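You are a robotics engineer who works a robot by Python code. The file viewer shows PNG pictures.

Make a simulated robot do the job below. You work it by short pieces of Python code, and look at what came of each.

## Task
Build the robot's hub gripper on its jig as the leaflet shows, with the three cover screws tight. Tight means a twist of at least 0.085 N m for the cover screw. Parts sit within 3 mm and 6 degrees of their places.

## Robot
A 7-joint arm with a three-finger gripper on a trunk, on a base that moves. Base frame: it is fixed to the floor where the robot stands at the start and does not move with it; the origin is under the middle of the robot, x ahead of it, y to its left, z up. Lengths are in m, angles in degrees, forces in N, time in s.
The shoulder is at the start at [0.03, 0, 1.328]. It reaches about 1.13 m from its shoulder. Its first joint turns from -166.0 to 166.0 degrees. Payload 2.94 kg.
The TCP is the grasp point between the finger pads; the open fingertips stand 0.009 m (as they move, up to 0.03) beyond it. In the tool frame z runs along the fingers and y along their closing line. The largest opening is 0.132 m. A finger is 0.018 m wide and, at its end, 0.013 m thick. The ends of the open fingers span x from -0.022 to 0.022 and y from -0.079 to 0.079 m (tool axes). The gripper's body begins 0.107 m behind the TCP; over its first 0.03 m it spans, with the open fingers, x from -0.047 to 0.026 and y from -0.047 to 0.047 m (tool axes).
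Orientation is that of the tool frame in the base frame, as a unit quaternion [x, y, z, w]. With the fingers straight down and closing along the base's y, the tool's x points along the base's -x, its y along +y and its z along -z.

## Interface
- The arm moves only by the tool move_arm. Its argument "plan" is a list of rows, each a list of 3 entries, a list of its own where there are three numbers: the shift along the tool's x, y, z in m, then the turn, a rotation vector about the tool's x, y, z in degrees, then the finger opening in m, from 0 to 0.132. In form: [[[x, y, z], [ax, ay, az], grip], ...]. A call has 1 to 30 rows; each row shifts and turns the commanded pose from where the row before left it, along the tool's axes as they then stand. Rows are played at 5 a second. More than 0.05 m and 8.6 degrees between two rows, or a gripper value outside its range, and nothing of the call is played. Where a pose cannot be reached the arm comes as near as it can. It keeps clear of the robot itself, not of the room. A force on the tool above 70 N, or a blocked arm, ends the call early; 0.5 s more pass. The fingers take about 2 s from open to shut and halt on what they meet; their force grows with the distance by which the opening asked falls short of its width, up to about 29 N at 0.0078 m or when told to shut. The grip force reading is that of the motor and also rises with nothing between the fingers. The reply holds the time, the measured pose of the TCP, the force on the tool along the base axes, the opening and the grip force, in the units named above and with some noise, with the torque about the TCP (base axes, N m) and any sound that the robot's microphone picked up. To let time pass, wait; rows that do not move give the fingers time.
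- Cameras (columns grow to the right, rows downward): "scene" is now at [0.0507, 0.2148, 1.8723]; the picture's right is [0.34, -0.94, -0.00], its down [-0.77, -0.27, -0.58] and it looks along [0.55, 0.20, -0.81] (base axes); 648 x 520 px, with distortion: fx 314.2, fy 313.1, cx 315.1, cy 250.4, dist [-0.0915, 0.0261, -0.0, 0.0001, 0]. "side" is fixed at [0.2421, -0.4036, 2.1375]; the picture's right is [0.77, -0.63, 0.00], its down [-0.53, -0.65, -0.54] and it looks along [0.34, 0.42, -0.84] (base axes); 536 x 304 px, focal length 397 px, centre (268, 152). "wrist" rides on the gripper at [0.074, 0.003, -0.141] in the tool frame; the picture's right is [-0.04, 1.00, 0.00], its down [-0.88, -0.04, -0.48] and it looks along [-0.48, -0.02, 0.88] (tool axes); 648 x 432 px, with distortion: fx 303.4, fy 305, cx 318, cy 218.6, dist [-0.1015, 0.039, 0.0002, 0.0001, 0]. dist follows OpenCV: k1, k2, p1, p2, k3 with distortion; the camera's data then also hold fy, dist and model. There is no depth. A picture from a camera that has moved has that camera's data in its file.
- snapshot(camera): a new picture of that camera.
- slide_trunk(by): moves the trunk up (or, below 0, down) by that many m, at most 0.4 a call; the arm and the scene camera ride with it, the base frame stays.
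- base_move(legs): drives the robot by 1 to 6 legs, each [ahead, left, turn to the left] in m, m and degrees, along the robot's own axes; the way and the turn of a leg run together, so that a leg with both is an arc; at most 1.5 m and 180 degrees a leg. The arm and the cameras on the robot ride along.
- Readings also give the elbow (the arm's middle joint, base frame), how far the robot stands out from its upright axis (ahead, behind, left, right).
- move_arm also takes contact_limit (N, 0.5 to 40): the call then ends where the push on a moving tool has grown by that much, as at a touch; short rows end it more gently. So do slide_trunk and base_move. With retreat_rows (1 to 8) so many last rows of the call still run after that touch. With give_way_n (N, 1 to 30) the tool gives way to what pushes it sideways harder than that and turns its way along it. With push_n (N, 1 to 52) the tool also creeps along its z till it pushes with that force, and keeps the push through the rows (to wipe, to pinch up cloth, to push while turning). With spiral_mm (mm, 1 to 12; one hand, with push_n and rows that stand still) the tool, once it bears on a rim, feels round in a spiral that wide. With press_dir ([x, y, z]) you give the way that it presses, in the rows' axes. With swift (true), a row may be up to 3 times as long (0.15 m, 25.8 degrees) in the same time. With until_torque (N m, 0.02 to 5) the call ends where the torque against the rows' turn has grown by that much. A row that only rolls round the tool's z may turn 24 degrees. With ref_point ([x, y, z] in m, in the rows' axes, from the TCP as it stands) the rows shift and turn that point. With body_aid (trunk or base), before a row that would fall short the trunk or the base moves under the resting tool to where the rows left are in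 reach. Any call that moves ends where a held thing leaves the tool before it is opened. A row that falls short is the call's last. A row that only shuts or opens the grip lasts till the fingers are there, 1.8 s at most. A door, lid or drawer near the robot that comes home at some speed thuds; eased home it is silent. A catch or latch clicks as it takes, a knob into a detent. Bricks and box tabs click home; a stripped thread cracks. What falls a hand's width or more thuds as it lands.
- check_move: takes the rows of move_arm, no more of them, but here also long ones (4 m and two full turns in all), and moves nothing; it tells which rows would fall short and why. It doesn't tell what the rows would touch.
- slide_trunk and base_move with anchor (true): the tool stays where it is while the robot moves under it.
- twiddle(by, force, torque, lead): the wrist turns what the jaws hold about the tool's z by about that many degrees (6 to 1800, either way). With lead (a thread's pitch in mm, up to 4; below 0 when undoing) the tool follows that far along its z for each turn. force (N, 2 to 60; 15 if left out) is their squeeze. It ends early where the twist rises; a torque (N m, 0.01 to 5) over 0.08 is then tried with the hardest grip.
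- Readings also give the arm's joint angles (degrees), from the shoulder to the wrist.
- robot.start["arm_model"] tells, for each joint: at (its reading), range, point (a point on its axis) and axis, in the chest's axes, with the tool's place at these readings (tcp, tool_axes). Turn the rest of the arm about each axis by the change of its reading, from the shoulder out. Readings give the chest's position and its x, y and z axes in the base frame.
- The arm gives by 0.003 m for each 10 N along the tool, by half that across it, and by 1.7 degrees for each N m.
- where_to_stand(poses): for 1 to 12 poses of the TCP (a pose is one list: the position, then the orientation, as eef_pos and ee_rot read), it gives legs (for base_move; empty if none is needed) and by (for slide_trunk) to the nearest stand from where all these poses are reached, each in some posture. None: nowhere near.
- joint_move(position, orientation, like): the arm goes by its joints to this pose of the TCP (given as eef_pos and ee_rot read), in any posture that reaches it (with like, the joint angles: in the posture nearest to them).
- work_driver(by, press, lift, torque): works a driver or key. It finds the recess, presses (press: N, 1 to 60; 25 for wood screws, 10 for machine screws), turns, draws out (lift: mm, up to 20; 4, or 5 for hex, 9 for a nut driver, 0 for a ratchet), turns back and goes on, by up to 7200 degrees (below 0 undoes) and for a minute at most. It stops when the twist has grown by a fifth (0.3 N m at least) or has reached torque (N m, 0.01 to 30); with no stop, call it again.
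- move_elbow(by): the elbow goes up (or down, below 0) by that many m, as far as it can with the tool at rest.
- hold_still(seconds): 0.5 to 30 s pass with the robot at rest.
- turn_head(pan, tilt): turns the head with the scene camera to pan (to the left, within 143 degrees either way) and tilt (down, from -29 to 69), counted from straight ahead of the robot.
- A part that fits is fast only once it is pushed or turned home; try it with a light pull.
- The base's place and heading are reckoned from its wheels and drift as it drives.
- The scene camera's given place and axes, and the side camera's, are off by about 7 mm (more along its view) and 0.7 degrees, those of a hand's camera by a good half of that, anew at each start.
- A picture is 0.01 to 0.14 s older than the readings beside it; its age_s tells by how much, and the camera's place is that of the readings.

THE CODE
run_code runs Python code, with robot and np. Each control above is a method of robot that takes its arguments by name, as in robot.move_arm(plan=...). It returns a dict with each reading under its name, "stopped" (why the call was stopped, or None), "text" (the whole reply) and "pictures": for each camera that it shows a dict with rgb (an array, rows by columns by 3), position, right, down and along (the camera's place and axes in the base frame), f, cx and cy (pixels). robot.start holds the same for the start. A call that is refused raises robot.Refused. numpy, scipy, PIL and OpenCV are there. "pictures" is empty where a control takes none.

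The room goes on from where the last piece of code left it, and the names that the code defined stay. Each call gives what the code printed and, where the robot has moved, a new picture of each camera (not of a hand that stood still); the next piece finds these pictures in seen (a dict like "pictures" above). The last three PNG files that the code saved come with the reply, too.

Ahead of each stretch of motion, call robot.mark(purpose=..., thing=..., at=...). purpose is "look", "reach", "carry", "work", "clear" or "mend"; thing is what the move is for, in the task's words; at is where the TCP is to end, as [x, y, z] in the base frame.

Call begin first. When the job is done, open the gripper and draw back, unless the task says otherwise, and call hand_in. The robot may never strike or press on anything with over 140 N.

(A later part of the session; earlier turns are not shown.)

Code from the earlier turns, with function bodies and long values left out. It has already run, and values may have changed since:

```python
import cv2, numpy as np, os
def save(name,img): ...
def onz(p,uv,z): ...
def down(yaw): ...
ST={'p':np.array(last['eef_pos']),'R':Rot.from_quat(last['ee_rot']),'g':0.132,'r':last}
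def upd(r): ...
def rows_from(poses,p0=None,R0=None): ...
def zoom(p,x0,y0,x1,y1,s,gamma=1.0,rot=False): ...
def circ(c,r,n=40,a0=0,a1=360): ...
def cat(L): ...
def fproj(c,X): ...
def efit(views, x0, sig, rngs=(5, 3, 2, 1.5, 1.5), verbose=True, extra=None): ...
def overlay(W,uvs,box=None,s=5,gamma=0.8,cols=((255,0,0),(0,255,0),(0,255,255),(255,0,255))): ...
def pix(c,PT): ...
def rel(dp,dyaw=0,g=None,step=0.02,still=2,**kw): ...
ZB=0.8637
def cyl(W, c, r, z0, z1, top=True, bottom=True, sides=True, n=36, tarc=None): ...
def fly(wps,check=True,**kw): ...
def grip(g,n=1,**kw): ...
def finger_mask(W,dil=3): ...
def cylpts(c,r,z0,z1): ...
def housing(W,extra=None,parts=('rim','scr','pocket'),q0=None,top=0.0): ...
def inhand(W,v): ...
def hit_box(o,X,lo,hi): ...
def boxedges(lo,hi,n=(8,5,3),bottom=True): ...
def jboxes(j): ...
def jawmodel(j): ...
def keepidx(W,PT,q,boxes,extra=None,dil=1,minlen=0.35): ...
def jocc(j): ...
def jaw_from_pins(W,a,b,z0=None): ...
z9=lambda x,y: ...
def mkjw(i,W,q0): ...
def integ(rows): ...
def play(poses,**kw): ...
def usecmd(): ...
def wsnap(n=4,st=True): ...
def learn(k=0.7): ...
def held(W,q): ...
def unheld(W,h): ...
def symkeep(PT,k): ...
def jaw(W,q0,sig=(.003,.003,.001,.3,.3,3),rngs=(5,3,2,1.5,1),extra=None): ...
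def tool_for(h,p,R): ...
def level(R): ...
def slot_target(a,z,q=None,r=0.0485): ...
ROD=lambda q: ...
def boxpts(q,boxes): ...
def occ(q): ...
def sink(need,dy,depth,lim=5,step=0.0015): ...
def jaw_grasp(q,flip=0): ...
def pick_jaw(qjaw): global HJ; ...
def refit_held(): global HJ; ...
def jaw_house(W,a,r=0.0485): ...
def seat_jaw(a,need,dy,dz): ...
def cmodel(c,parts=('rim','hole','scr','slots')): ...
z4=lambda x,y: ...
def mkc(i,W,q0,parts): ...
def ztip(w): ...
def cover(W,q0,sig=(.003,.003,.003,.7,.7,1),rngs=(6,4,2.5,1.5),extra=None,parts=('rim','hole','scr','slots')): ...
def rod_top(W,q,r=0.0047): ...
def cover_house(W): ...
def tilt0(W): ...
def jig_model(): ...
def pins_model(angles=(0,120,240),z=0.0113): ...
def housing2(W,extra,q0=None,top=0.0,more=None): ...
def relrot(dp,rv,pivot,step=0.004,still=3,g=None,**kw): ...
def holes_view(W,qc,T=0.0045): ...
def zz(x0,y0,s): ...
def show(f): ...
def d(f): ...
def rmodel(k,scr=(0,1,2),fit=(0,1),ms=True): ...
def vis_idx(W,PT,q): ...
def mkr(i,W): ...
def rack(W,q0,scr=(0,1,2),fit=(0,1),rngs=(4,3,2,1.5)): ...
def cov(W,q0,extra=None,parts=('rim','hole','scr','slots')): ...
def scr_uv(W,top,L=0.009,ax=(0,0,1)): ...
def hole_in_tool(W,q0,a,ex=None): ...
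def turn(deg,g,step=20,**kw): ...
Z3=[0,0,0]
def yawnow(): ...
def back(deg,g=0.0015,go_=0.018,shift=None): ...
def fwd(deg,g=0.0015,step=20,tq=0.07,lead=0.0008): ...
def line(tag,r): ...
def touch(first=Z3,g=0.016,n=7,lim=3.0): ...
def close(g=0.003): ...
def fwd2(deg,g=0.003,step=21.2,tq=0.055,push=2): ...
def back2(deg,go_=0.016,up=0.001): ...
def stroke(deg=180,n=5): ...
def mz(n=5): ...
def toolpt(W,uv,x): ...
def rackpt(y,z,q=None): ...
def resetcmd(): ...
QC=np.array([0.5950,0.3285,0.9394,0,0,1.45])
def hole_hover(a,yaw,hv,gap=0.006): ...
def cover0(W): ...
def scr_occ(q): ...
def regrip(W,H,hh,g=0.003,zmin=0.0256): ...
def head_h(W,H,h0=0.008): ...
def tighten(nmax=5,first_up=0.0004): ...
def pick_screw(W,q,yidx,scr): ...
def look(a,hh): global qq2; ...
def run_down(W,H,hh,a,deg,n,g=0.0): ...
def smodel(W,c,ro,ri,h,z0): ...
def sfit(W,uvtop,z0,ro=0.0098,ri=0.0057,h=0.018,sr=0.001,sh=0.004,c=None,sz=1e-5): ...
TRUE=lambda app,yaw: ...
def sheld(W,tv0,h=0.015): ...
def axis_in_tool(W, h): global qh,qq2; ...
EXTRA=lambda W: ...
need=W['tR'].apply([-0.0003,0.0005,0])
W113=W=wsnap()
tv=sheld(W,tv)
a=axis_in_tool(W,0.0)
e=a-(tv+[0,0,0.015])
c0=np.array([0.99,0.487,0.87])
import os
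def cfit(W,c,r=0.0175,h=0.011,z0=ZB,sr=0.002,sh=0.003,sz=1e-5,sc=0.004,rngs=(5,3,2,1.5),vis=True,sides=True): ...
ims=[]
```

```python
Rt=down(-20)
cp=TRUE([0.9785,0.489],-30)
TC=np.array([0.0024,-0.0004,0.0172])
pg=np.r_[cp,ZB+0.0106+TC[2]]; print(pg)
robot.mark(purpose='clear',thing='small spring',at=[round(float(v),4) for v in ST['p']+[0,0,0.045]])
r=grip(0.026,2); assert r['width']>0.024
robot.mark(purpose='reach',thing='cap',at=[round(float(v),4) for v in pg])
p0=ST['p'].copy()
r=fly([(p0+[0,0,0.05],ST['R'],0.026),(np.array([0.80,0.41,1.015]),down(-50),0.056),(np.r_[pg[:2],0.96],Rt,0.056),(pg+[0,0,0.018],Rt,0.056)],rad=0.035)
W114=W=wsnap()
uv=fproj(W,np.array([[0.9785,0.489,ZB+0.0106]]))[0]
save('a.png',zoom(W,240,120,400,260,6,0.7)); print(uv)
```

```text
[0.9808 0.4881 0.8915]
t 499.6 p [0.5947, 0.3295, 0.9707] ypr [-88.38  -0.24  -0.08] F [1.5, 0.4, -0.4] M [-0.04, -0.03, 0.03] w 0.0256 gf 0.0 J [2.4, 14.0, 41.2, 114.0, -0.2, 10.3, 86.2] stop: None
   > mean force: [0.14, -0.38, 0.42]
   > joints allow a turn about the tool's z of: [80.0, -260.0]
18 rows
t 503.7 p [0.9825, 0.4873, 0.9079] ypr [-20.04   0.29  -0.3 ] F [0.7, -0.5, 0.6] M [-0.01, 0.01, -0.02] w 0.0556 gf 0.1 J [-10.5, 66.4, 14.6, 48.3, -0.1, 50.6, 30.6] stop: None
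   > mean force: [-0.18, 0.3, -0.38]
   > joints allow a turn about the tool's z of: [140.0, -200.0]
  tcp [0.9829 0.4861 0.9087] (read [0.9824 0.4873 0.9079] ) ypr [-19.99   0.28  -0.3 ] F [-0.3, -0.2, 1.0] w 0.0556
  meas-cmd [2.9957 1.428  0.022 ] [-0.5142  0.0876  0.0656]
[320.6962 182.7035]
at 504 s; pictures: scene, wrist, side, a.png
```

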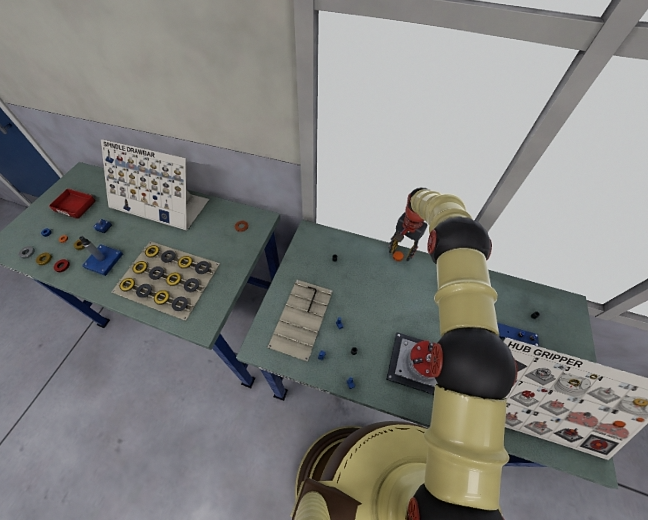

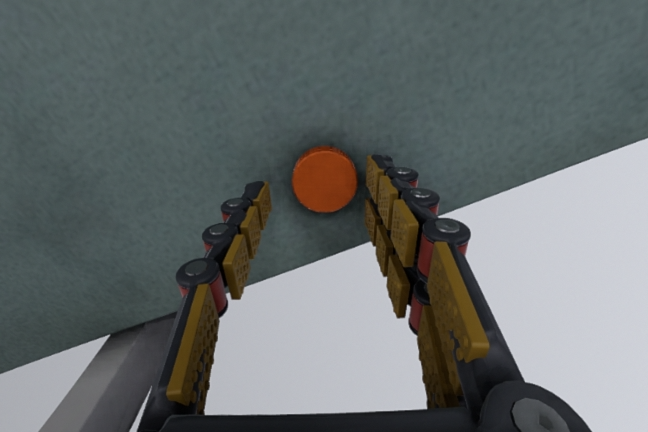

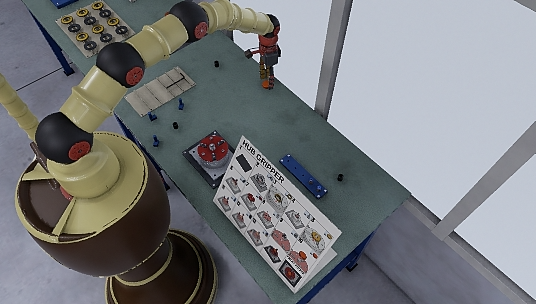

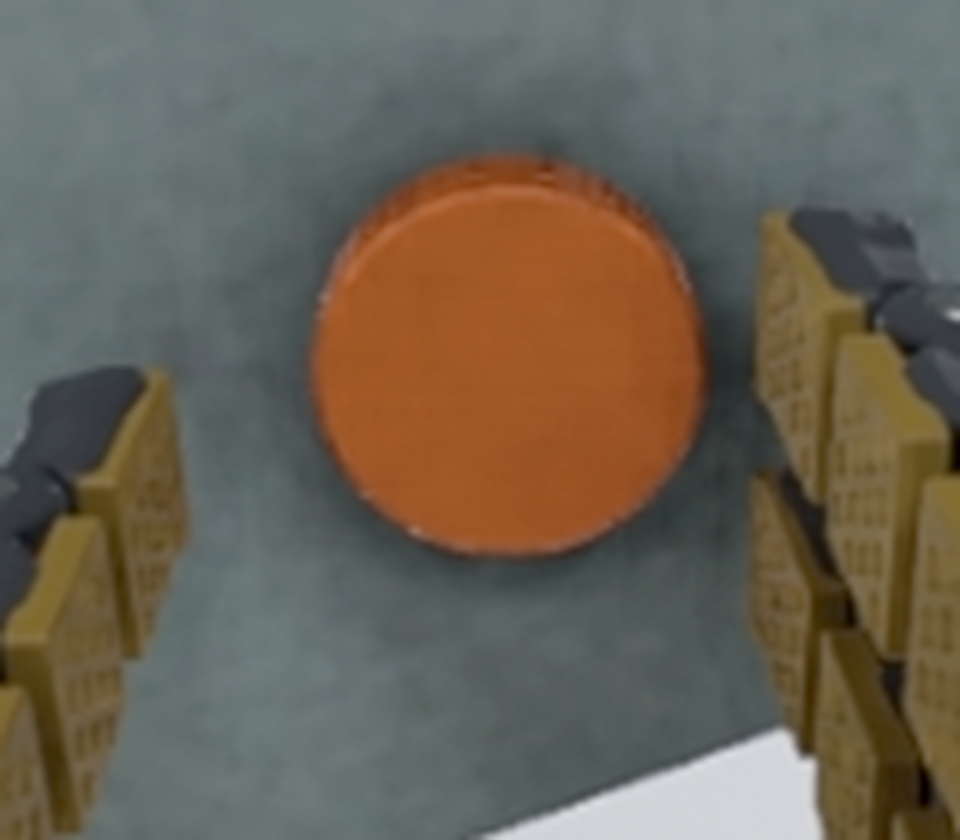

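```python
x=cfit(W,onz(W,(324.5,181.5),ZB+0.0106)[:2],r=0.020,h=0.0106,sr=0.0004,sh=0.001,sz=0.0007,rngs=(2.5,2,1.5),sides=False)
top=np.r_[x[:2],x[4]+x[3]]; tv=W['tR'].inv().apply(top-W['tp']); print(tv*1000)
im1=overlay(W,[cfit.uv],(270,130,380,230),6,0.7)
resetcmd()
r=rel(W['tR'].apply(tv-TC-[0,0,0.0012]),g=0.052,step=0.007,still=1)
W115=W=wsnap()
x=cfit(W,x[:2],r=0.020,h=0.0106,sr=0.0004,sh=0.001,sz=0.0007,rngs=(3,2,1.5),sides=False)
top=np.r_[x[:2],x[4]+x[3]]; tv=W['tR'].inv().apply(top-W['tp']); print(tv*1000)
save('a.png',np.hstack([im1,overlay(W,[cfit.uv],(265,145,375,245),6,0.7)]))
```

```text
edges 54 of 54 median |res| 0.19 px
  cyl [0.9794 0.4911 0.0203 0.0104 0.8638]
[ 4.8499  3.6959 34.5223]
t 505.8 p [0.9807, 0.4906, 0.8918] ypr [-20.04   0.27  -0.19] F [-0.1, 1.0, 0.1] M [0.03, -0.04, 0.02] w 0.0519 gf 0.1 J [-10.8, 67.9, 14.6, 47.4, 0.0, 49.9, 30.9] stop: None
   > joints allow a turn about the tool's z of: [140.0, -200.0]
  tcp [0.9795 0.4912 0.8931] (read [0.9807 0.4906 0.8919] ) ypr [-20.05   0.29  -0.22] F [0.5, 0.6, -0.6] w 0.0519
  meas-cmd [-2.3761  0.5157  0.4898] [ 0.0761  0.0116 -0.0571]
   edges 53 of 54 median |res| 0.35 px
  cyl [0.9803 0.4903 0.0201 0.0066 0.8637]
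[-1.1401 -0.4983 22.8453]
at 506 s; pictures: scene, wrist, side, a.png
```

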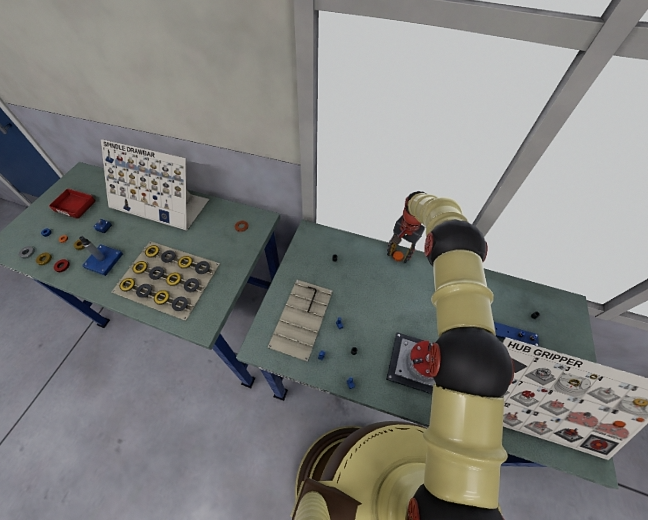

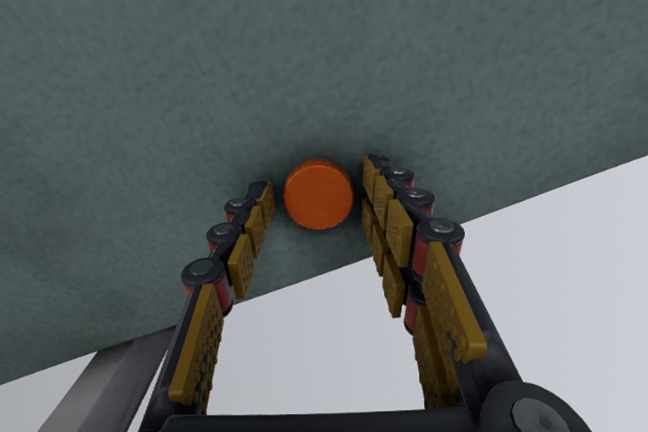

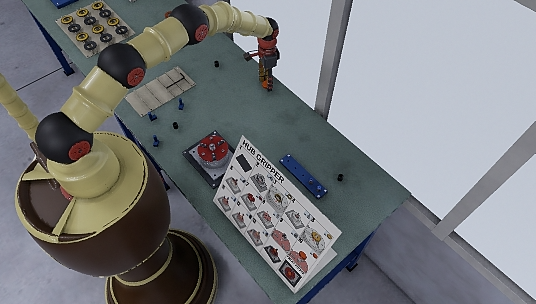

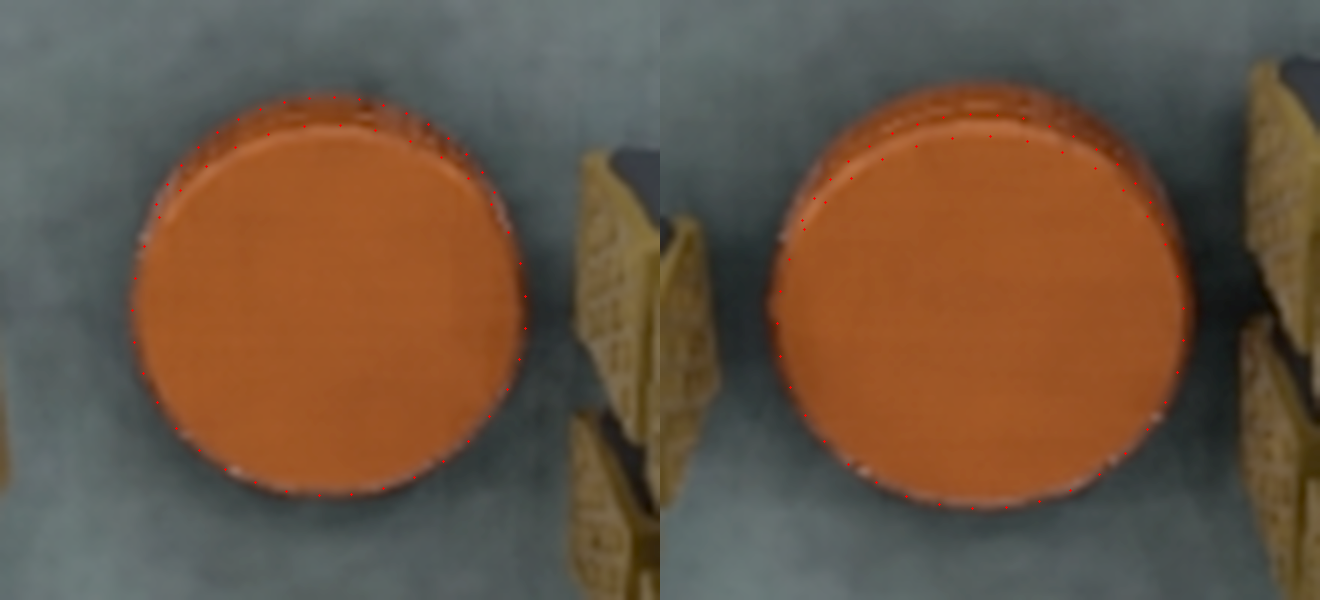

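```python
def orange(W):
    im=W['rgb'].astype(float); return (im[...,0]-im[...,2])/(im.sum(-1)+30)
def sil_pts(W,val,seed,thr):
    from skimage import measure
def contour(W,val,seed,thr):
    big=cv2.resize(cv2.GaussianBlur(val.astype(np.float32),(0,0),0.5),None,fx=4,fy=4,interpolation=cv2.INTER_CUBIC)
    n,lab=cv2.connectedComponents((big>thr).astype(np.uint8)); k=lab[int(seed[1]*4+2),int(seed[0]*4+2)]
    cs_=cv2.findContours((lab==k).astype(np.uint8),cv2.RETR_EXTERNAL,cv2.CHAIN_APPROX_NONE)[0]
    return (max(cs_,key=len)[:,0,:]+0.5)/4-0.5
def capsil(W,c,r,ztop,h,bev=0.0006):
    dvec=np.array(W['position'][:2])-c; a=np.degrees(np.arctan2(dvec[1],dvec[0]))
    return cat([circ((c[0],c[1],ztop-bev),r,30,a+95,a+265),circ((c[0],c[1],ztop-h+bev),r,24,a-75,a+75)])
def capfit(W,top,r=0.0202,h=0.0104,sz=0.0007,sr=0.0001,sh=0.0001,rngs=(6,4,2.5,1.5),extra=None):
    Wc=dict(W); v=np.clip(orange(W)*400+60,0,255); Wc['rgb']=np.dstack([v]*3).astype(np.uint8); 
    for k in list(Wc):
        if k.startswith('_'): Wc.pop(k)
    ok=vis_idx(W,capsil(W,top[:2],r,top[2],h),np.zeros(6))
    fn=lambda x: pix(W,tuple(a[ok] for a in capsil(W,x[:2],x[3],x[2],x[4])))
    x=efit([(Wc,fn)],np.r_[top,r,h],(0.004,0.004,sz,sr,sh),rngs); capfit.uv=fn(x)[0]; print('  cap',x); return x
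ims=[]
for W_ in (W114,W115):
    x=capfit(W_,np.array([0.979,0.491,ZB+0.0104]),sr=0.0005,sh=0.002,sz=0.0005); print(W_['tR'].inv().apply(x[:3]-W_['tp'])*1000)
    ims.append(overlay(W_,[capfit.uv],(265,138,375,238),6,0.7))
save('a.png',np.hstack(ims))
```

```text
edges 54 of 54 median |res| 0.21 px
  cap [0.9797 0.491  0.8742 0.0209 0.0114]
[ 4.5168  3.7104 34.521 ]
   edges 54 of 54 median |res| 0.19 px
  cap [0.9781 0.4912 0.8742 0.0209 0.0116]
[ 1.2457 -0.368  18.8827]
at 506 s; pictures: a.png
```

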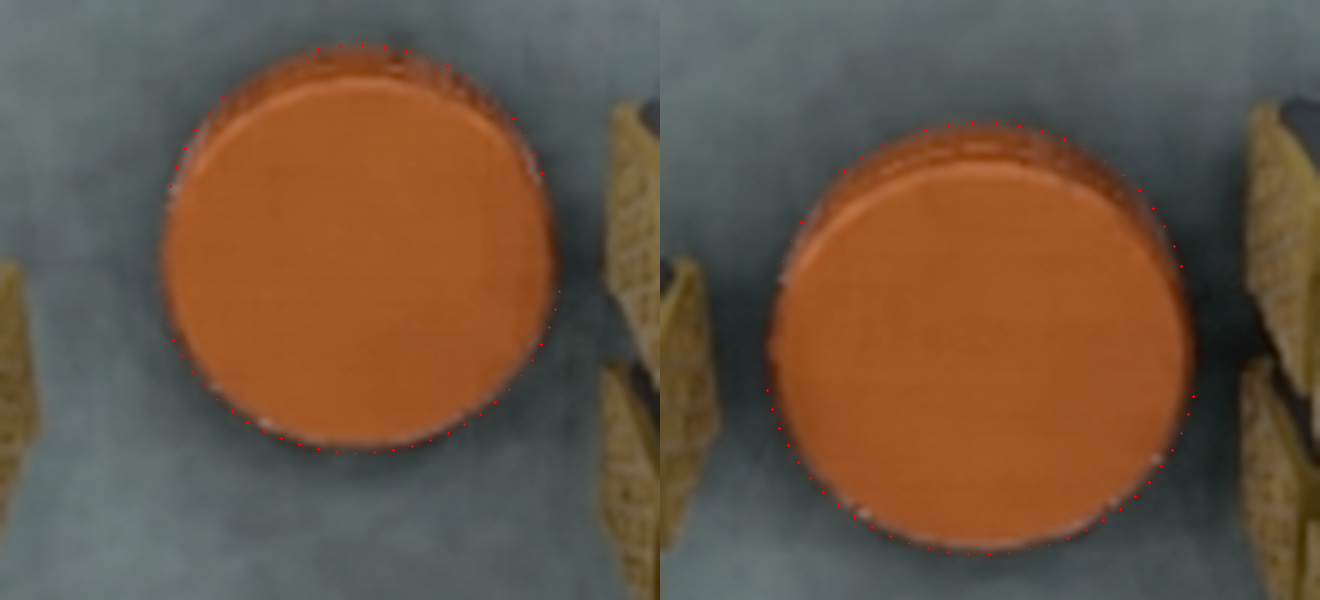

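```python
tv=W['tR'].inv().apply(x[:3]-W['tp'])
p1=ST['p']+W['tR'].apply([-0.0009,0,0.0012]); g=0.030
r=play([(p1,ST['R'],0.048),(p1,ST['R'],g),(p1,ST['R'],g)])
assert 0.036<r['width']<0.043
W116=W=wsnap()
x=capfit(W,x[:3],r=0.0209,h=0.0115,sz=0.0005); tv=W['tR'].inv().apply(x[:3]-W['tp']); print(tv*1000)
im1=overlay(W,[capfit.uv],(265,138,375,238),6,0.7)
Rt=down(-20)
rodtop=np.r_[QC[:2],QC[2]+0.0225]+Rt.apply([0.0024,-0.0004,0])
ph=rodtop+[0,0,0.007]-Rt.apply(tv+[0,0,0.0104]); print(ph)
robot.mark(purpose='carry',thing='cap',at=[round(float(v),4) for v in ph-[0,0,0.014]])
p0=ST['p'].copy()
r=fly([(p0+[0,0,0.06],ST['R'],g),(np.array([0.75,0.39,1.02]),Rt,g),(np.r_[ph[:2],1.025],Rt,g),(ph,Rt,g)],rad=0.03)
W117=W=wsnap()
save('a.png',im1)
```

```text
t 507.6 p [0.9811, 0.4912, 0.8909] ypr [-19.92  -0.11  -0.02] F [-0.2, 0.2, 0.2] M [-0.01, 0.03, 0.01] w 0.0396 gf 24.1 J [-10.8, 67.8, 14.9, 47.6, 0.0, 49.2, 30.8] stop: None
   > mean force: [-0.3, -0.17, 0.39]
   > joints allow a turn about the tool's z of: [140.0, -200.0]
  tcp [0.9827 0.4901 0.8917] (read [0.9811 0.4912 0.8909] ) ypr [-20.05  -0.09  -0.04] F [-0.9, -0.4, -0.2] w 0.0396
  meas-cmd [-0.0872 -0.3145  0.3561] [ 0.2615 -0.3673 -0.0546]
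   edges 40 of 40 median |res| 0.19 px
  cap [0.9803 0.4903 0.8744 0.0209 0.0115]
[ 2.2718 -0.5894 17.3578]
[0.5949 0.3287 0.9967]
18 rows
t 512.4 p [0.5917, 0.3304, 0.9973] ypr [-19.92   0.    -0.  ] F [-0.7, 1.2, -1.2] M [-0.02, 0.0, 0.03] w 0.0396 gf 24.3 J [2.2, 9.7, 41.5, 114.8, 0.1, 13.7, 17.7] stop: None
   > mean force: [0.05, 0.02, -0.52]
   > joints allow a turn about the tool's z of: [150.0, -190.0]
  tcp [0.5929 0.3292 0.9993] (read [0.5918 0.3304 0.9973] ) ypr [-19.94   0.07  -0.01] F [0.2, -0.5, 0.3] w 0.0396
  meas-cmd [-2.9362  0.038  -0.1876] [ 0.2539 -0.3012  0.0076]
at 513 s; pictures: scene, wrist, side, a.png
```

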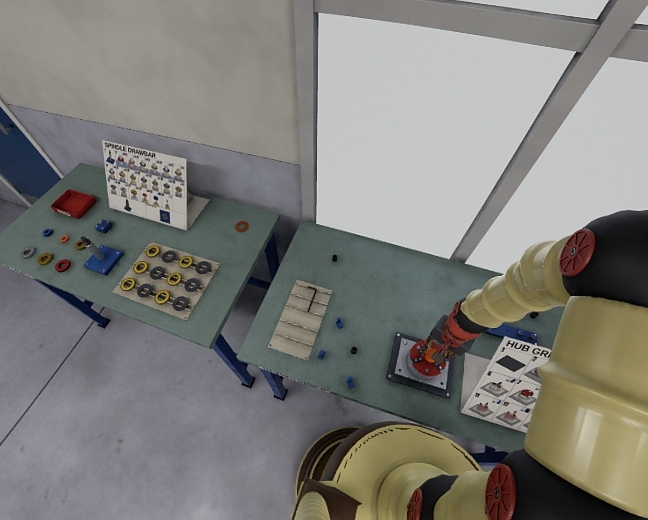

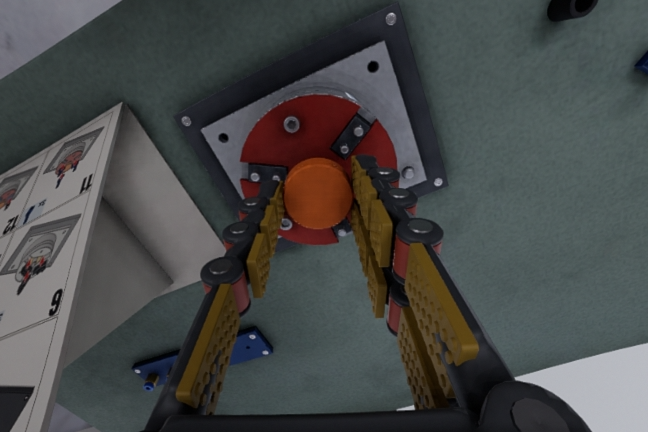

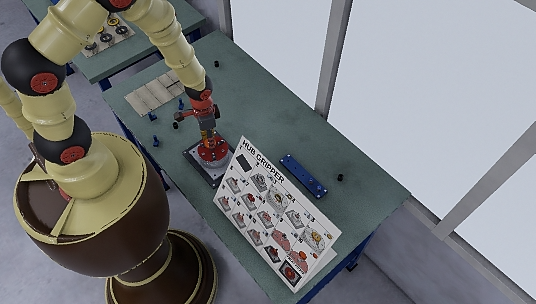

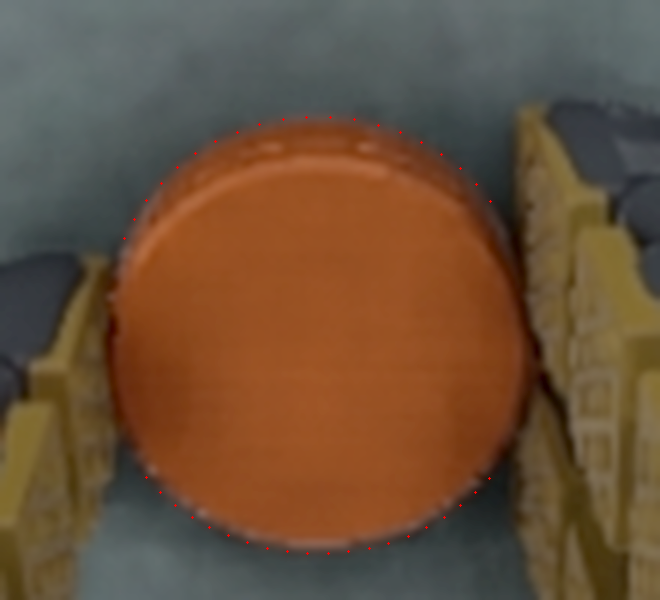

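```python
tvc=tv.copy()
EXTRA=lambda W:[np.array([inhand(W,v) for v in cylpts(tvc[:2],0.021,tvc[2],tvc[2]+0.011)])]
a=axis_in_tool(W,0.0225); e=a-(tvc+[0,0,0.0104]); print(e*1000)
save('a.png',np.hstack([overlay(W116,[capfit.uv],(265,138,375,238),6,0.7),overlay(W,[capfit.uv],(265,138,375,238),6,0.7)]))
save('b.png',overlay(W,[cover.uv,housing.uv],(170,0,460,260),4,0.7))
```

```text
axis (cover) [-1.2366 -0.2407 35.8699] (flange) [-0.642  -0.1134 35.8967]
[-3.2111  0.4124  8.1255]
at 513 s; pictures: a.png, b.png
```

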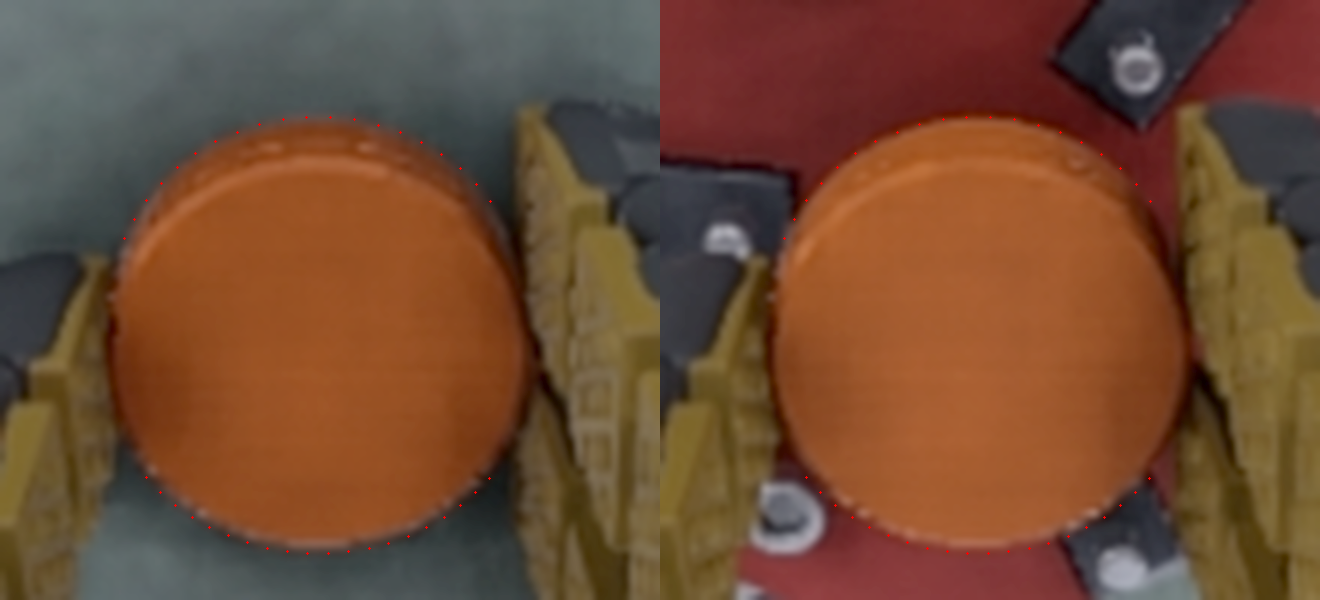

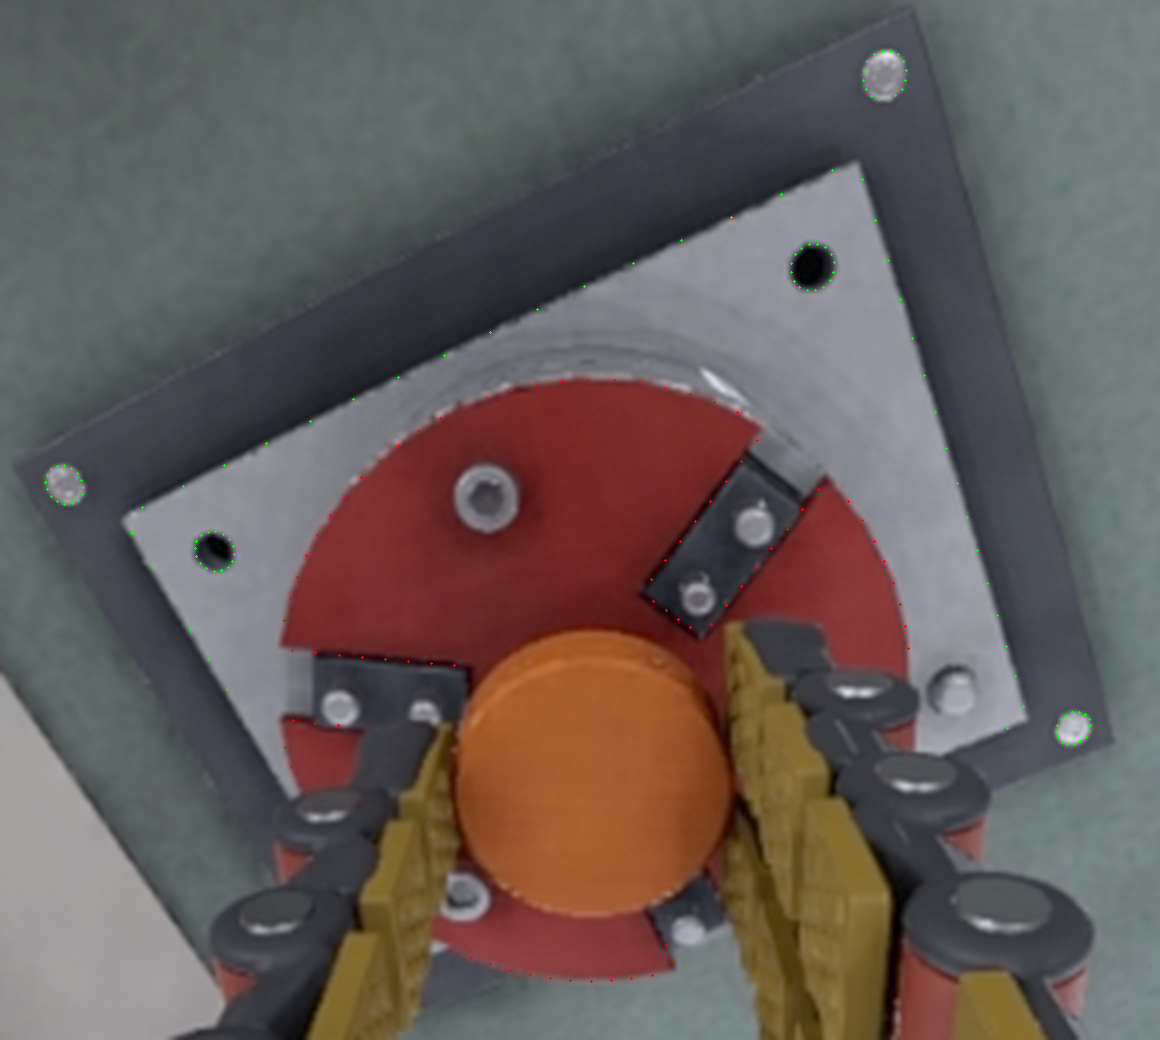

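```python
r=rel(W['tR'].apply([-0.0030,0.0004,0.0055]),step=0.003,still=2)
W118=W=wsnap(); a=axis_in_tool(W,0.0225); e=a-(tvc+[0,0,0.0104]); print(e*1000)
```

```text
t 514.1 p [0.5954, 0.3302, 0.9906] ypr [-19.92   0.    -0.  ] F [-0.4, 0.4, -0.1] M [0.03, -0.03, -0.02] w 0.0396 gf 24.3 J [2.2, 10.8, 41.9, 113.9, 0.2, 13.2, 17.6] stop: None
   > mean force: [0.15, -0.29, 0.15]
   > joints allow a turn about the tool's z of: [150.0, -190.0]
  tcp [0.5955 0.3292 0.9916] (read [0.5955 0.3303 0.9906] ) ypr [-19.99   0.07  -0.06] F [0.1, 0.4, -0.2] w 0.0396
  meas-cmd [-3.2986  0.726  -2.3551] [ 0.2035 -0.2947 -0.0434]
  axis (cover) [ 2.1153 -1.2599 28.5538] (flange) [ 2.6553 -1.192  28.4815]
[ 0.1135 -0.6365  0.7598]
at 515 s; pictures: scene, wrist, side
```

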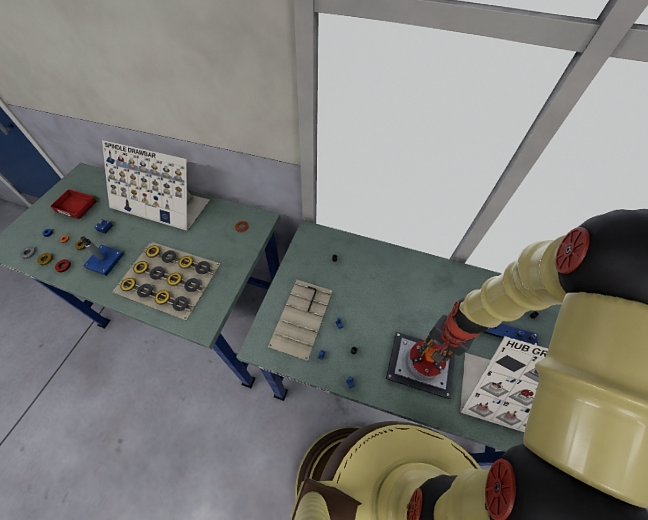

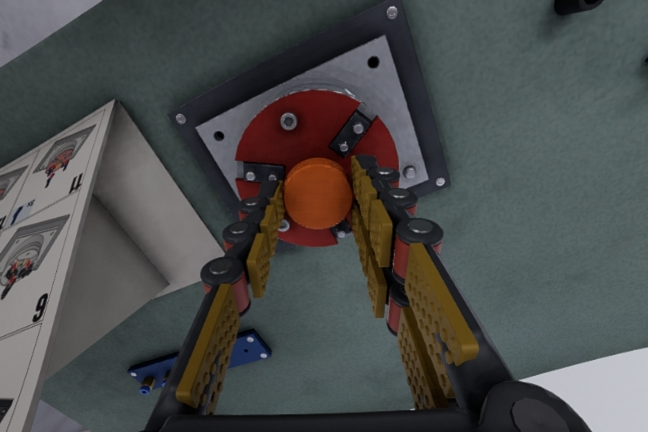

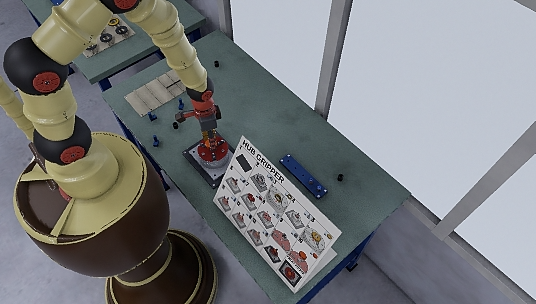

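```python
need=W['tR'].apply([0.0001,-0.0005,0]); need[2]=0
r=sink(need,0,0.010,lim=4,step=0.001)
W119=W=wsnap(); a=axis_in_tool(W,0.0225); e=a-(tvc+[0,0,0.0104]); print(e*1000); print(ST['r']['text'])
save('a.png',np.hstack([overlay(W118,[capfit.uv],(265,138,375,238),6,0.7),overlay(W,[capfit.uv],(265,138,375,238),6,0.7)]))
```

```text
t 516.5 p [0.5965, 0.3288, 0.9889] ypr [-19.92  -0.11  -0.02] F [1.6, -0.3, 0.2] M [0.03, -0.03, 0.01] w 0.0396 gf 24.9 J [2.4, 10.9, 42.0, 113.8, 0.2, 12.9, 17.5] stop: stopped in row 7: the force on the tool changed by as much as was asked; the commanded pose now lies on the row's line, as far along as the tool got
   > joints allow a turn about the tool's z of: [150.0, -190.0]
   > stopped in row 7: the force on the tool changed by as much as was asked; the commanded pose now lies on the row's line, as far along as the tool got
  tcp [0.5954 0.3274 0.9884] (read [0.5964 0.3288 0.9889] ) ypr [-20.14  -0.11  -0.05] F [1.7, -0.6, 0.7] w 0.0396
  meas-cmd [-3.1147 -0.5715 -0.5349] [ 0.2085 -0.4758 -0.1938]
  axis (cover) [ 2.574  -0.3234 26.8906] (flange) [ 3.2302 -0.2159 27.1201]
[ 0.6303  0.3197 -0.7525]
time_s: 517.0
eef_pos: [0.5964, 0.3288, 0.9889]
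ee_rot: [0.173, 0.985, 0.0, 0.001]
force: [1.7, -0.6, 0.7]
mean force: [1.79, -0.31, 0.4]
moment: [-0.01, -0.06, -0.01]
width: 0.0396
gripper_force: 24.1
joint angles: [2.4, 10.8, 42.1, 113.9, 0.1, 12.8, 17.5]
elbow: [0.4535, 0.3365, 1.6517]
trunk travel left (down, up): [-0.395, 0.145]
robot x, y, heading: [0.1784, 0.34, -0.1]
stands out: [0.465, 0.291, 0.3, 0.27]
chest position: [0.1857, 0.3446, 1.3301]
chest axes: [[1.0, 0.0004, -0.0041], [-0.0004, 1.0, -0.0008], [0.0041, 0.0008, 1.0]]
head pan, tilt: [19.7, 54.1]
at 517 s; pictures: scene, wrist, side, a.png
```

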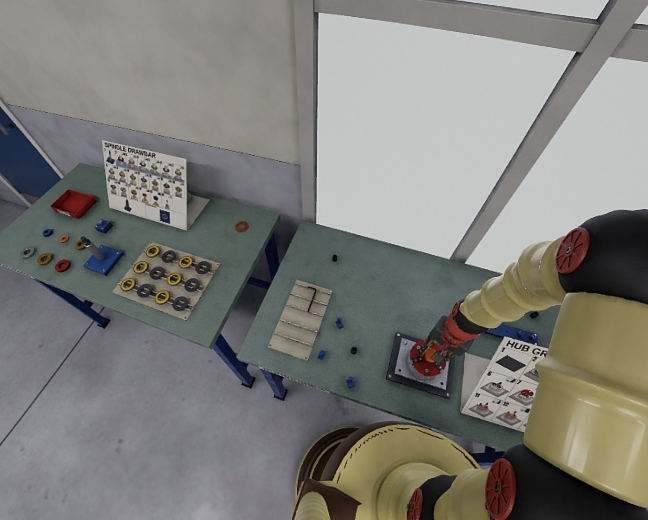

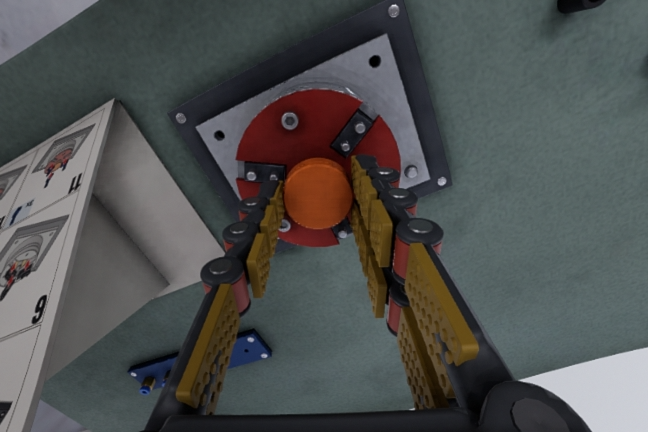

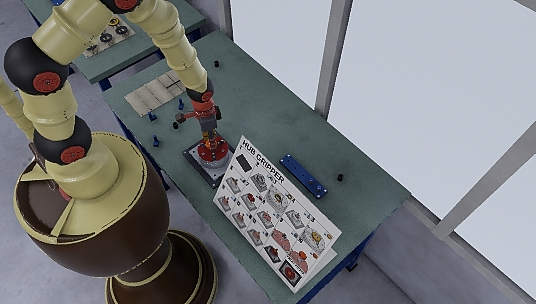

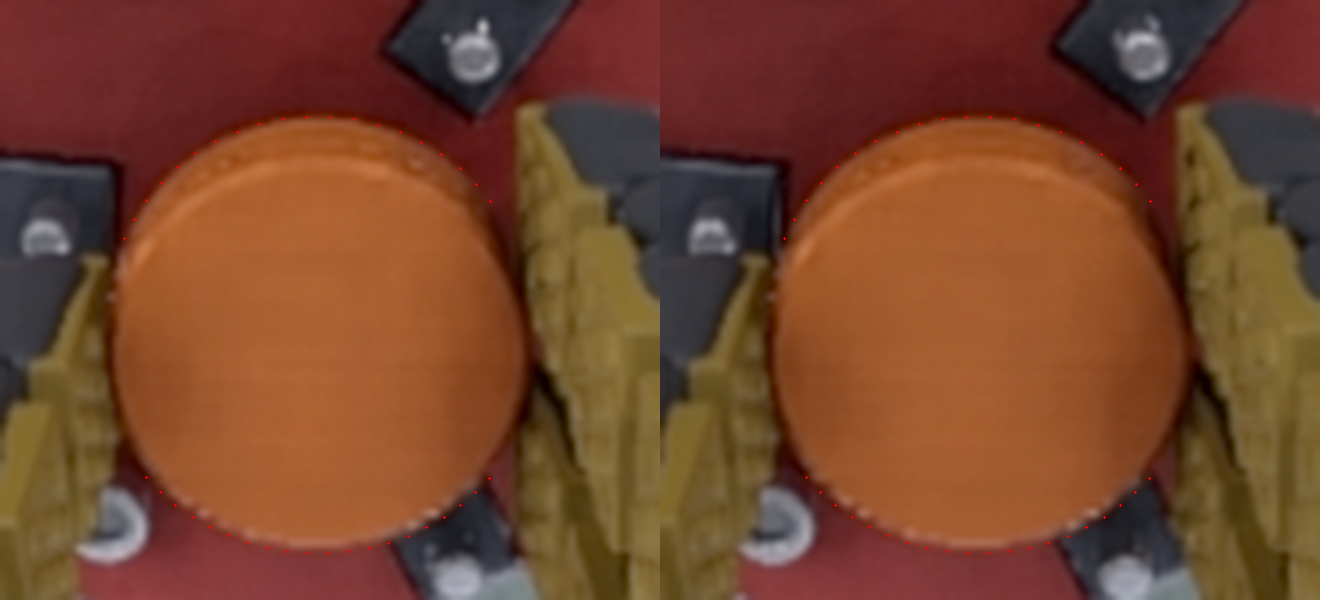

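```python
robot.mark(purpose='work',thing='cap',at=[round(float(v),4) for v in ST['p']-[0,0,0.006]])
g=ST['g']
r=robot.move_arm(plan=[[[-0.0003,0,0],Z3,g]]+[[Z3,Z3,g]]*7,push_n=15); upd(r); line('press',r); print(r['text'])
W120=W=wsnap(); a=axis_in_tool(W,0.0225); e=a-(tvc+[0,0,0.0104]); print(e*1000)
save('a.png',np.hstack([overlay(W118,[capfit.uv],(265,138,375,238),6,0.7),overlay(W,[capfit.uv],(265,138,375,238),6,0.7)]))
```

```text
press t 518.7 p [0.5964, 0.3291, 0.9816] yaw -19.9 F [1.0, -0.7, 15.0] M [0.02, 0.05, 0.04] w 0.0396 gf 24.9 None 
time_s: 518.7
eef_pos: [0.5964, 0.3291, 0.9816]
ee_rot: [0.173, 0.985, 0.001, 0.001]
force: [1.0, -0.7, 15.0]
mean force: [1.86, -0.57, 8.86]
moment: [0.02, 0.05, 0.04]
width: 0.0396
gripper_force: 24.9
joint angles: [2.4, 11.9, 42.5, 113.0, 0.4, 12.3, 17.2]
elbow: [0.4611, 0.3353, 1.6435]
joints allow a turn about the tool's z of: [150.0, -190.0]
trunk travel left (down, up): [-0.395, 0.145]
robot x, y, heading: [0.1784, 0.34, -0.1]
stands out: [0.466, 0.291, 0.3, 0.27]
chest position: [0.1844, 0.3448, 1.3297]
chest axes: [[1.0, 0.0004, -0.003], [-0.0004, 1.0, -0.0007], [0.003, 0.0007, 1.0]]
head pan, tilt: [19.7, 54.1]
heard: snap
  tcp [0.5965 0.3274 0.9819] (read [0.5964 0.3291 0.9816] ) ypr [-20.05  -0.03   0.02] F [1.2, -0.7, 13.9] w 0.0396
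  meas-cmd [-1.9664 -0.5909 -6.9664] [ 0.2773 -0.3947 -0.1009]
  axis (cover) [ 3.0914 -0.3838 19.969 ] (flange) [ 3.7162 -0.2696 20.0858]
[ 1.132   0.2627 -7.7305]
at 519 s; pictures: scene, wrist, side, a.png
```

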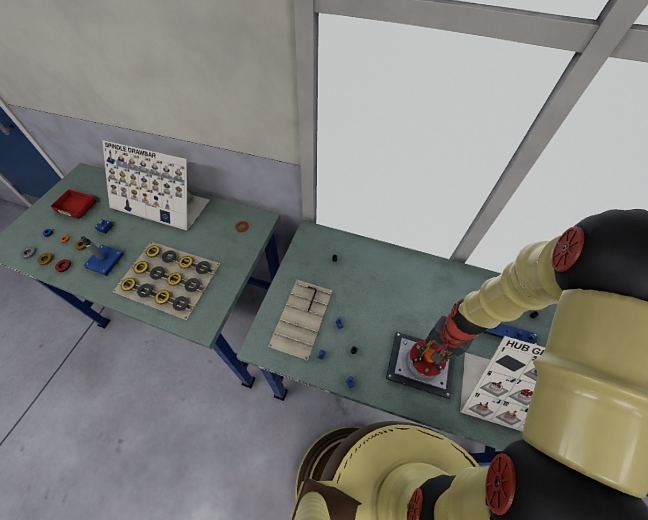

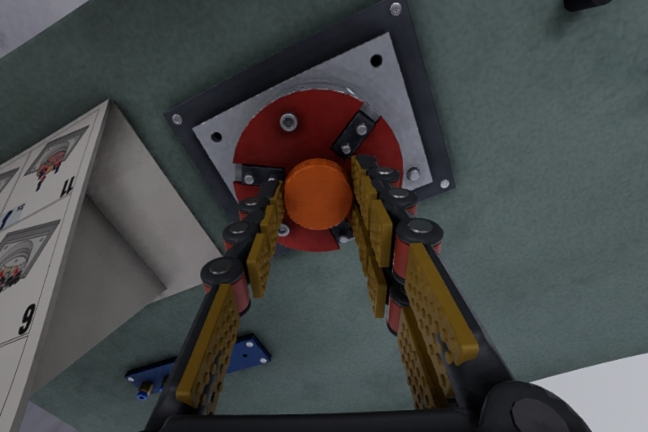

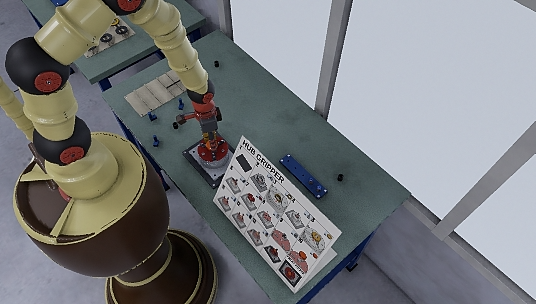

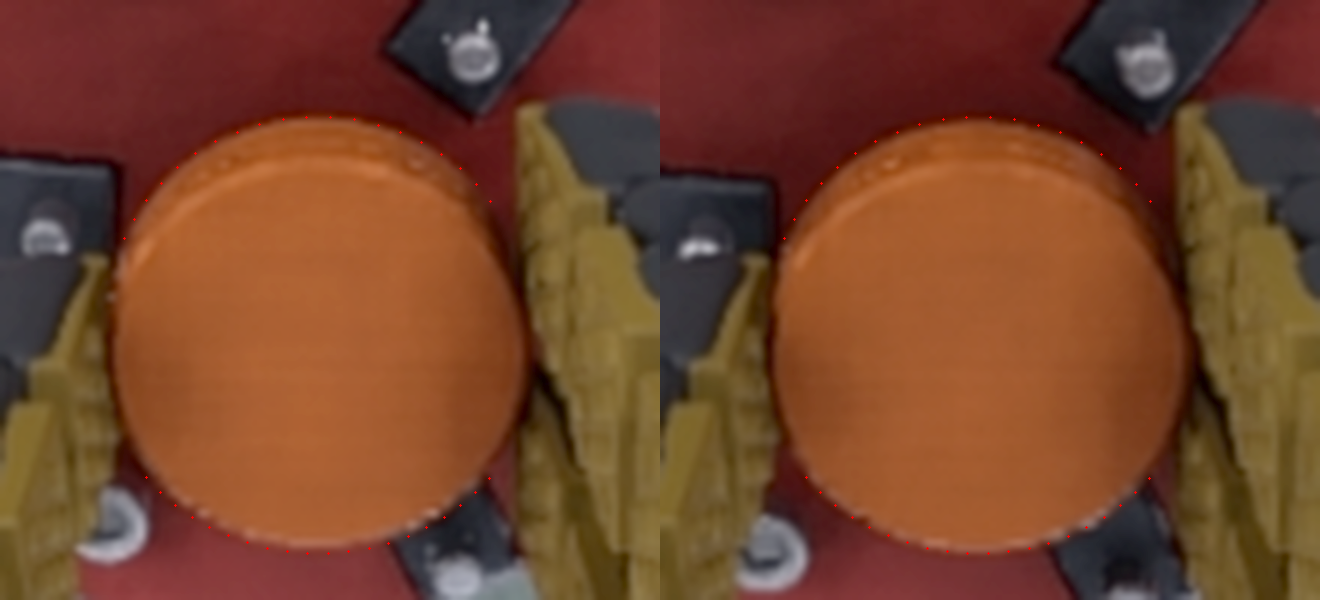

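```python
r=robot.move_arm(plan=[[[0,0,-0.0028],Z3,g]]*2+[[Z3,Z3,g]]*2); upd(r); line('pull',r); print(r['text'])
W121=W=wsnap(); a=axis_in_tool(W,0.0225); e=a-(tvc+[0,0,0.0104]); print(e*1000)
```

```text
pull t 520.1 p [0.5963, 0.3293, 0.9818] yaw -20.1 F [3.4, -2.1, -1.5] M [-0.06, -0.08, 0.01] w 0.0396 gf 24.5 None 
time_s: 520.1
eef_pos: [0.5963, 0.3293, 0.9818]
ee_rot: [0.175, 0.985, 0.0, 0.001]
force: [3.4, -2.1, -1.5]
mean force: [3.04, -2.66, -1.54]
moment: [-0.06, -0.08, 0.01]
width: 0.0396
gripper_force: 24.5
joint angles: [2.2, 11.6, 42.6, 113.4, -0.3, 12.0, 18.1]
elbow: [0.4592, 0.3348, 1.6454]
joints allow a turn about the tool's z of: [150.0, -190.0]
trunk travel left (down, up): [-0.395, 0.145]
robot x, y, heading: [0.1784, 0.34, -0.1]
stands out: [0.466, 0.291, 0.3, 0.27]
chest position: [0.187, 0.3451, 1.3293]
chest axes: [[1.0, 0.0003, -0.0045], [-0.0003, 1.0, -0.0004], [0.0045, 0.0004, 1.0]]
head pan, tilt: [19.7, 54.1]
  tcp [0.5965 0.3284 0.9828] (read [0.5963 0.3293 0.9818] ) ypr [-20.08  -0.13  -0.17] F [4.0, -2.5, -1.6] w 0.0396
  meas-cmd [-1.9448  0.4153 -6.0569] [ 0.0938 -0.4931 -0.1374]
  axis (cover) [ 2.9992 -0.5329 20.1042] (flange) [ 3.5635 -0.446  20.2215]
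[ 1.0095  0.1    -7.595 ]
at 521 s; pictures: scene, wrist, side
```

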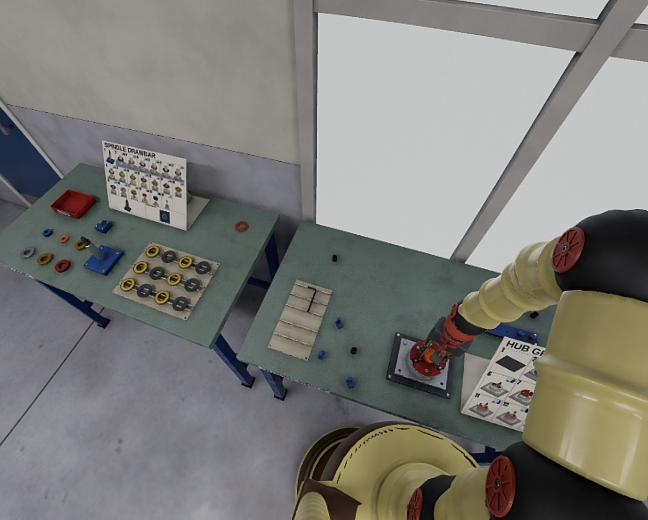

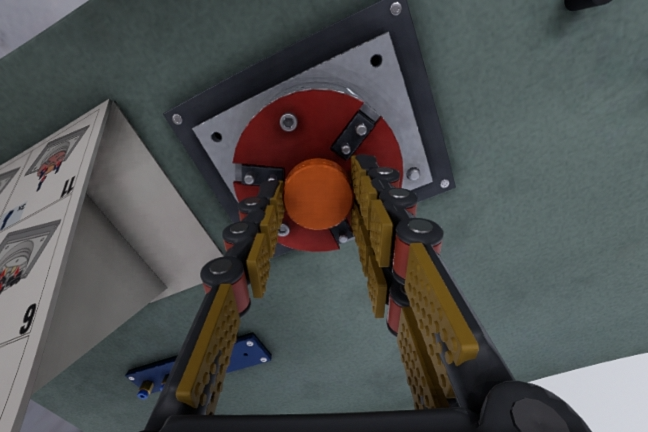

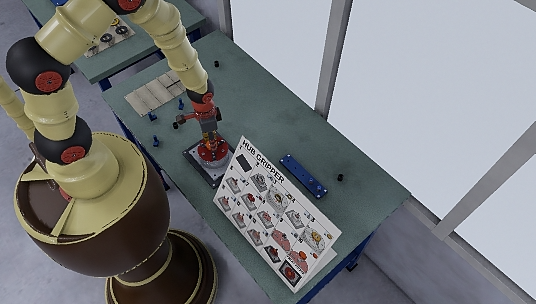

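```python
FP=[np.array([0.63,0.60,0.875]),np.array([0.53,0.62,0.875]),np.array([0.48,0.535,0.875])]
allW=[(n,v) for n,v in globals().items() if n[0]=='W' and isinstance(v,dict) and 'rgb' in v and 'tp' in v and n not in ('W','W_','Wn','Wc')]
for i,c in enumerate(FP):
    L=[]
    for n,w in allW:
        dv=c-np.array(w['position']); 
        if dv@np.array(w['along'])<0.6*np.linalg.norm(dv): continue
        uv=fproj(w,c[None])[0]
        if 25<uv[0]<623 and 25<uv[1]<407 and finger_mask(w,6)[int(uv[1]),int(uv[0])]==0: L.append((round(float(np.linalg.norm(dv)),3),n,tuple(uv.round().astype(int).tolist())))
    print(i,sorted(L))
```

```text
0 [(0.287, 'W62', (312, 379)), (0.288, 'W61', (315, 382)), (0.308, 'W13', (382, 333)), (0.316, 'W60', (315, 331)), (0.333, 'W88', (613, 142)), (0.342, 'W77', (595, 169)), (0.349, 'W76', (588, 165)), (0.35, 'W74', (585, 166)), (0.352, 'W73', (579, 164)), (0.353, 'Wa', (557, 236)), (0.353, 'Wb', (559, 237)), (0.357, 'W75', (577, 163)), (0.377, 'W34', (603, 237)), (0.377, 'W35', (604, 238)), (0.377, 'W39', (619, 149)), (0.377, 'Wk', (604, 238)), (0.378, 'W33', (601, 237)), (0.382, 'W32', (601, 237)), (0.383, 'W26', (596, 231)), (0.383, 'W27', (597, 233)), (0.389, 'W98', (42, 246)), (0.39, 'W97', (46, 245)), (0.394, 'W25', (582, 222)), (0.395, 'W96', (54, 240)), (0.398, 'W95', (54, 235)), (0.401, 'W31', (570, 219)), (0.409, 'W24', (567, 210)), (0.421, 'W5', (572, 115))]
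1 [(0.248, 'W61', (210, 327)), (0.249, 'W62', (207, 323)), (0.284, 'W60', (225, 280)), (0.379, 'W84', (585, 248)), (0.381, 'W81', (579, 246)), (0.381, 'W82', (578, 245)), (0.383, 'W83', (578, 245)), (0.385, 'W85', (565, 263)), (0.385, 'W86', (564, 262)), (0.391, 'W13', (374, 395)), (0.414, 'W98', (110, 317)), (0.415, 'W97', (113, 316)), (0.42, 'W96', (118, 310)), (0.422, 'W95', (118, 305)), (0.444, 'W105', (592, 303)), (0.45, 'W104', (584, 296)), (0.45, 'W4', (564, 186)), (0.455, 'W103', (584, 293))]
2 [(0.303, 'Wb', (608, 36)), (0.304, 'Wa', (606, 35)), (0.307, 'W80', (34, 71)), (0.308, 'W79', (37, 69)), (0.31, 'W78', (40, 70)), (0.312, 'W87', (38, 105)), (0.324, 'W84', (586, 155)), (0.326, 'W81', (579, 155)), (0.326, 'W82', (578, 153)), (0.328, 'W83', (578, 154)), (0.331, 'W85', (573, 174)), (0.331, 'W86', (572, 174)), (0.337, 'W25', (611, 40)), (0.344, 'W31', (593, 45)), (0.355, 'W24', (587, 40)), (0.382, 'W105', (606, 228)), (0.386, 'W18', (287, 359)), (0.386, 'W19', (286, 360)), (0.387, 'W4', (505, 146)), (0.389, 'W104', (597, 223)), (0.393, 'W17', (287, 349)), (0.394, 'W103', (596, 221)), (0.394, 'W107', (92, 290))]
at 521 s; pictures: none, as the robot has not moved
```

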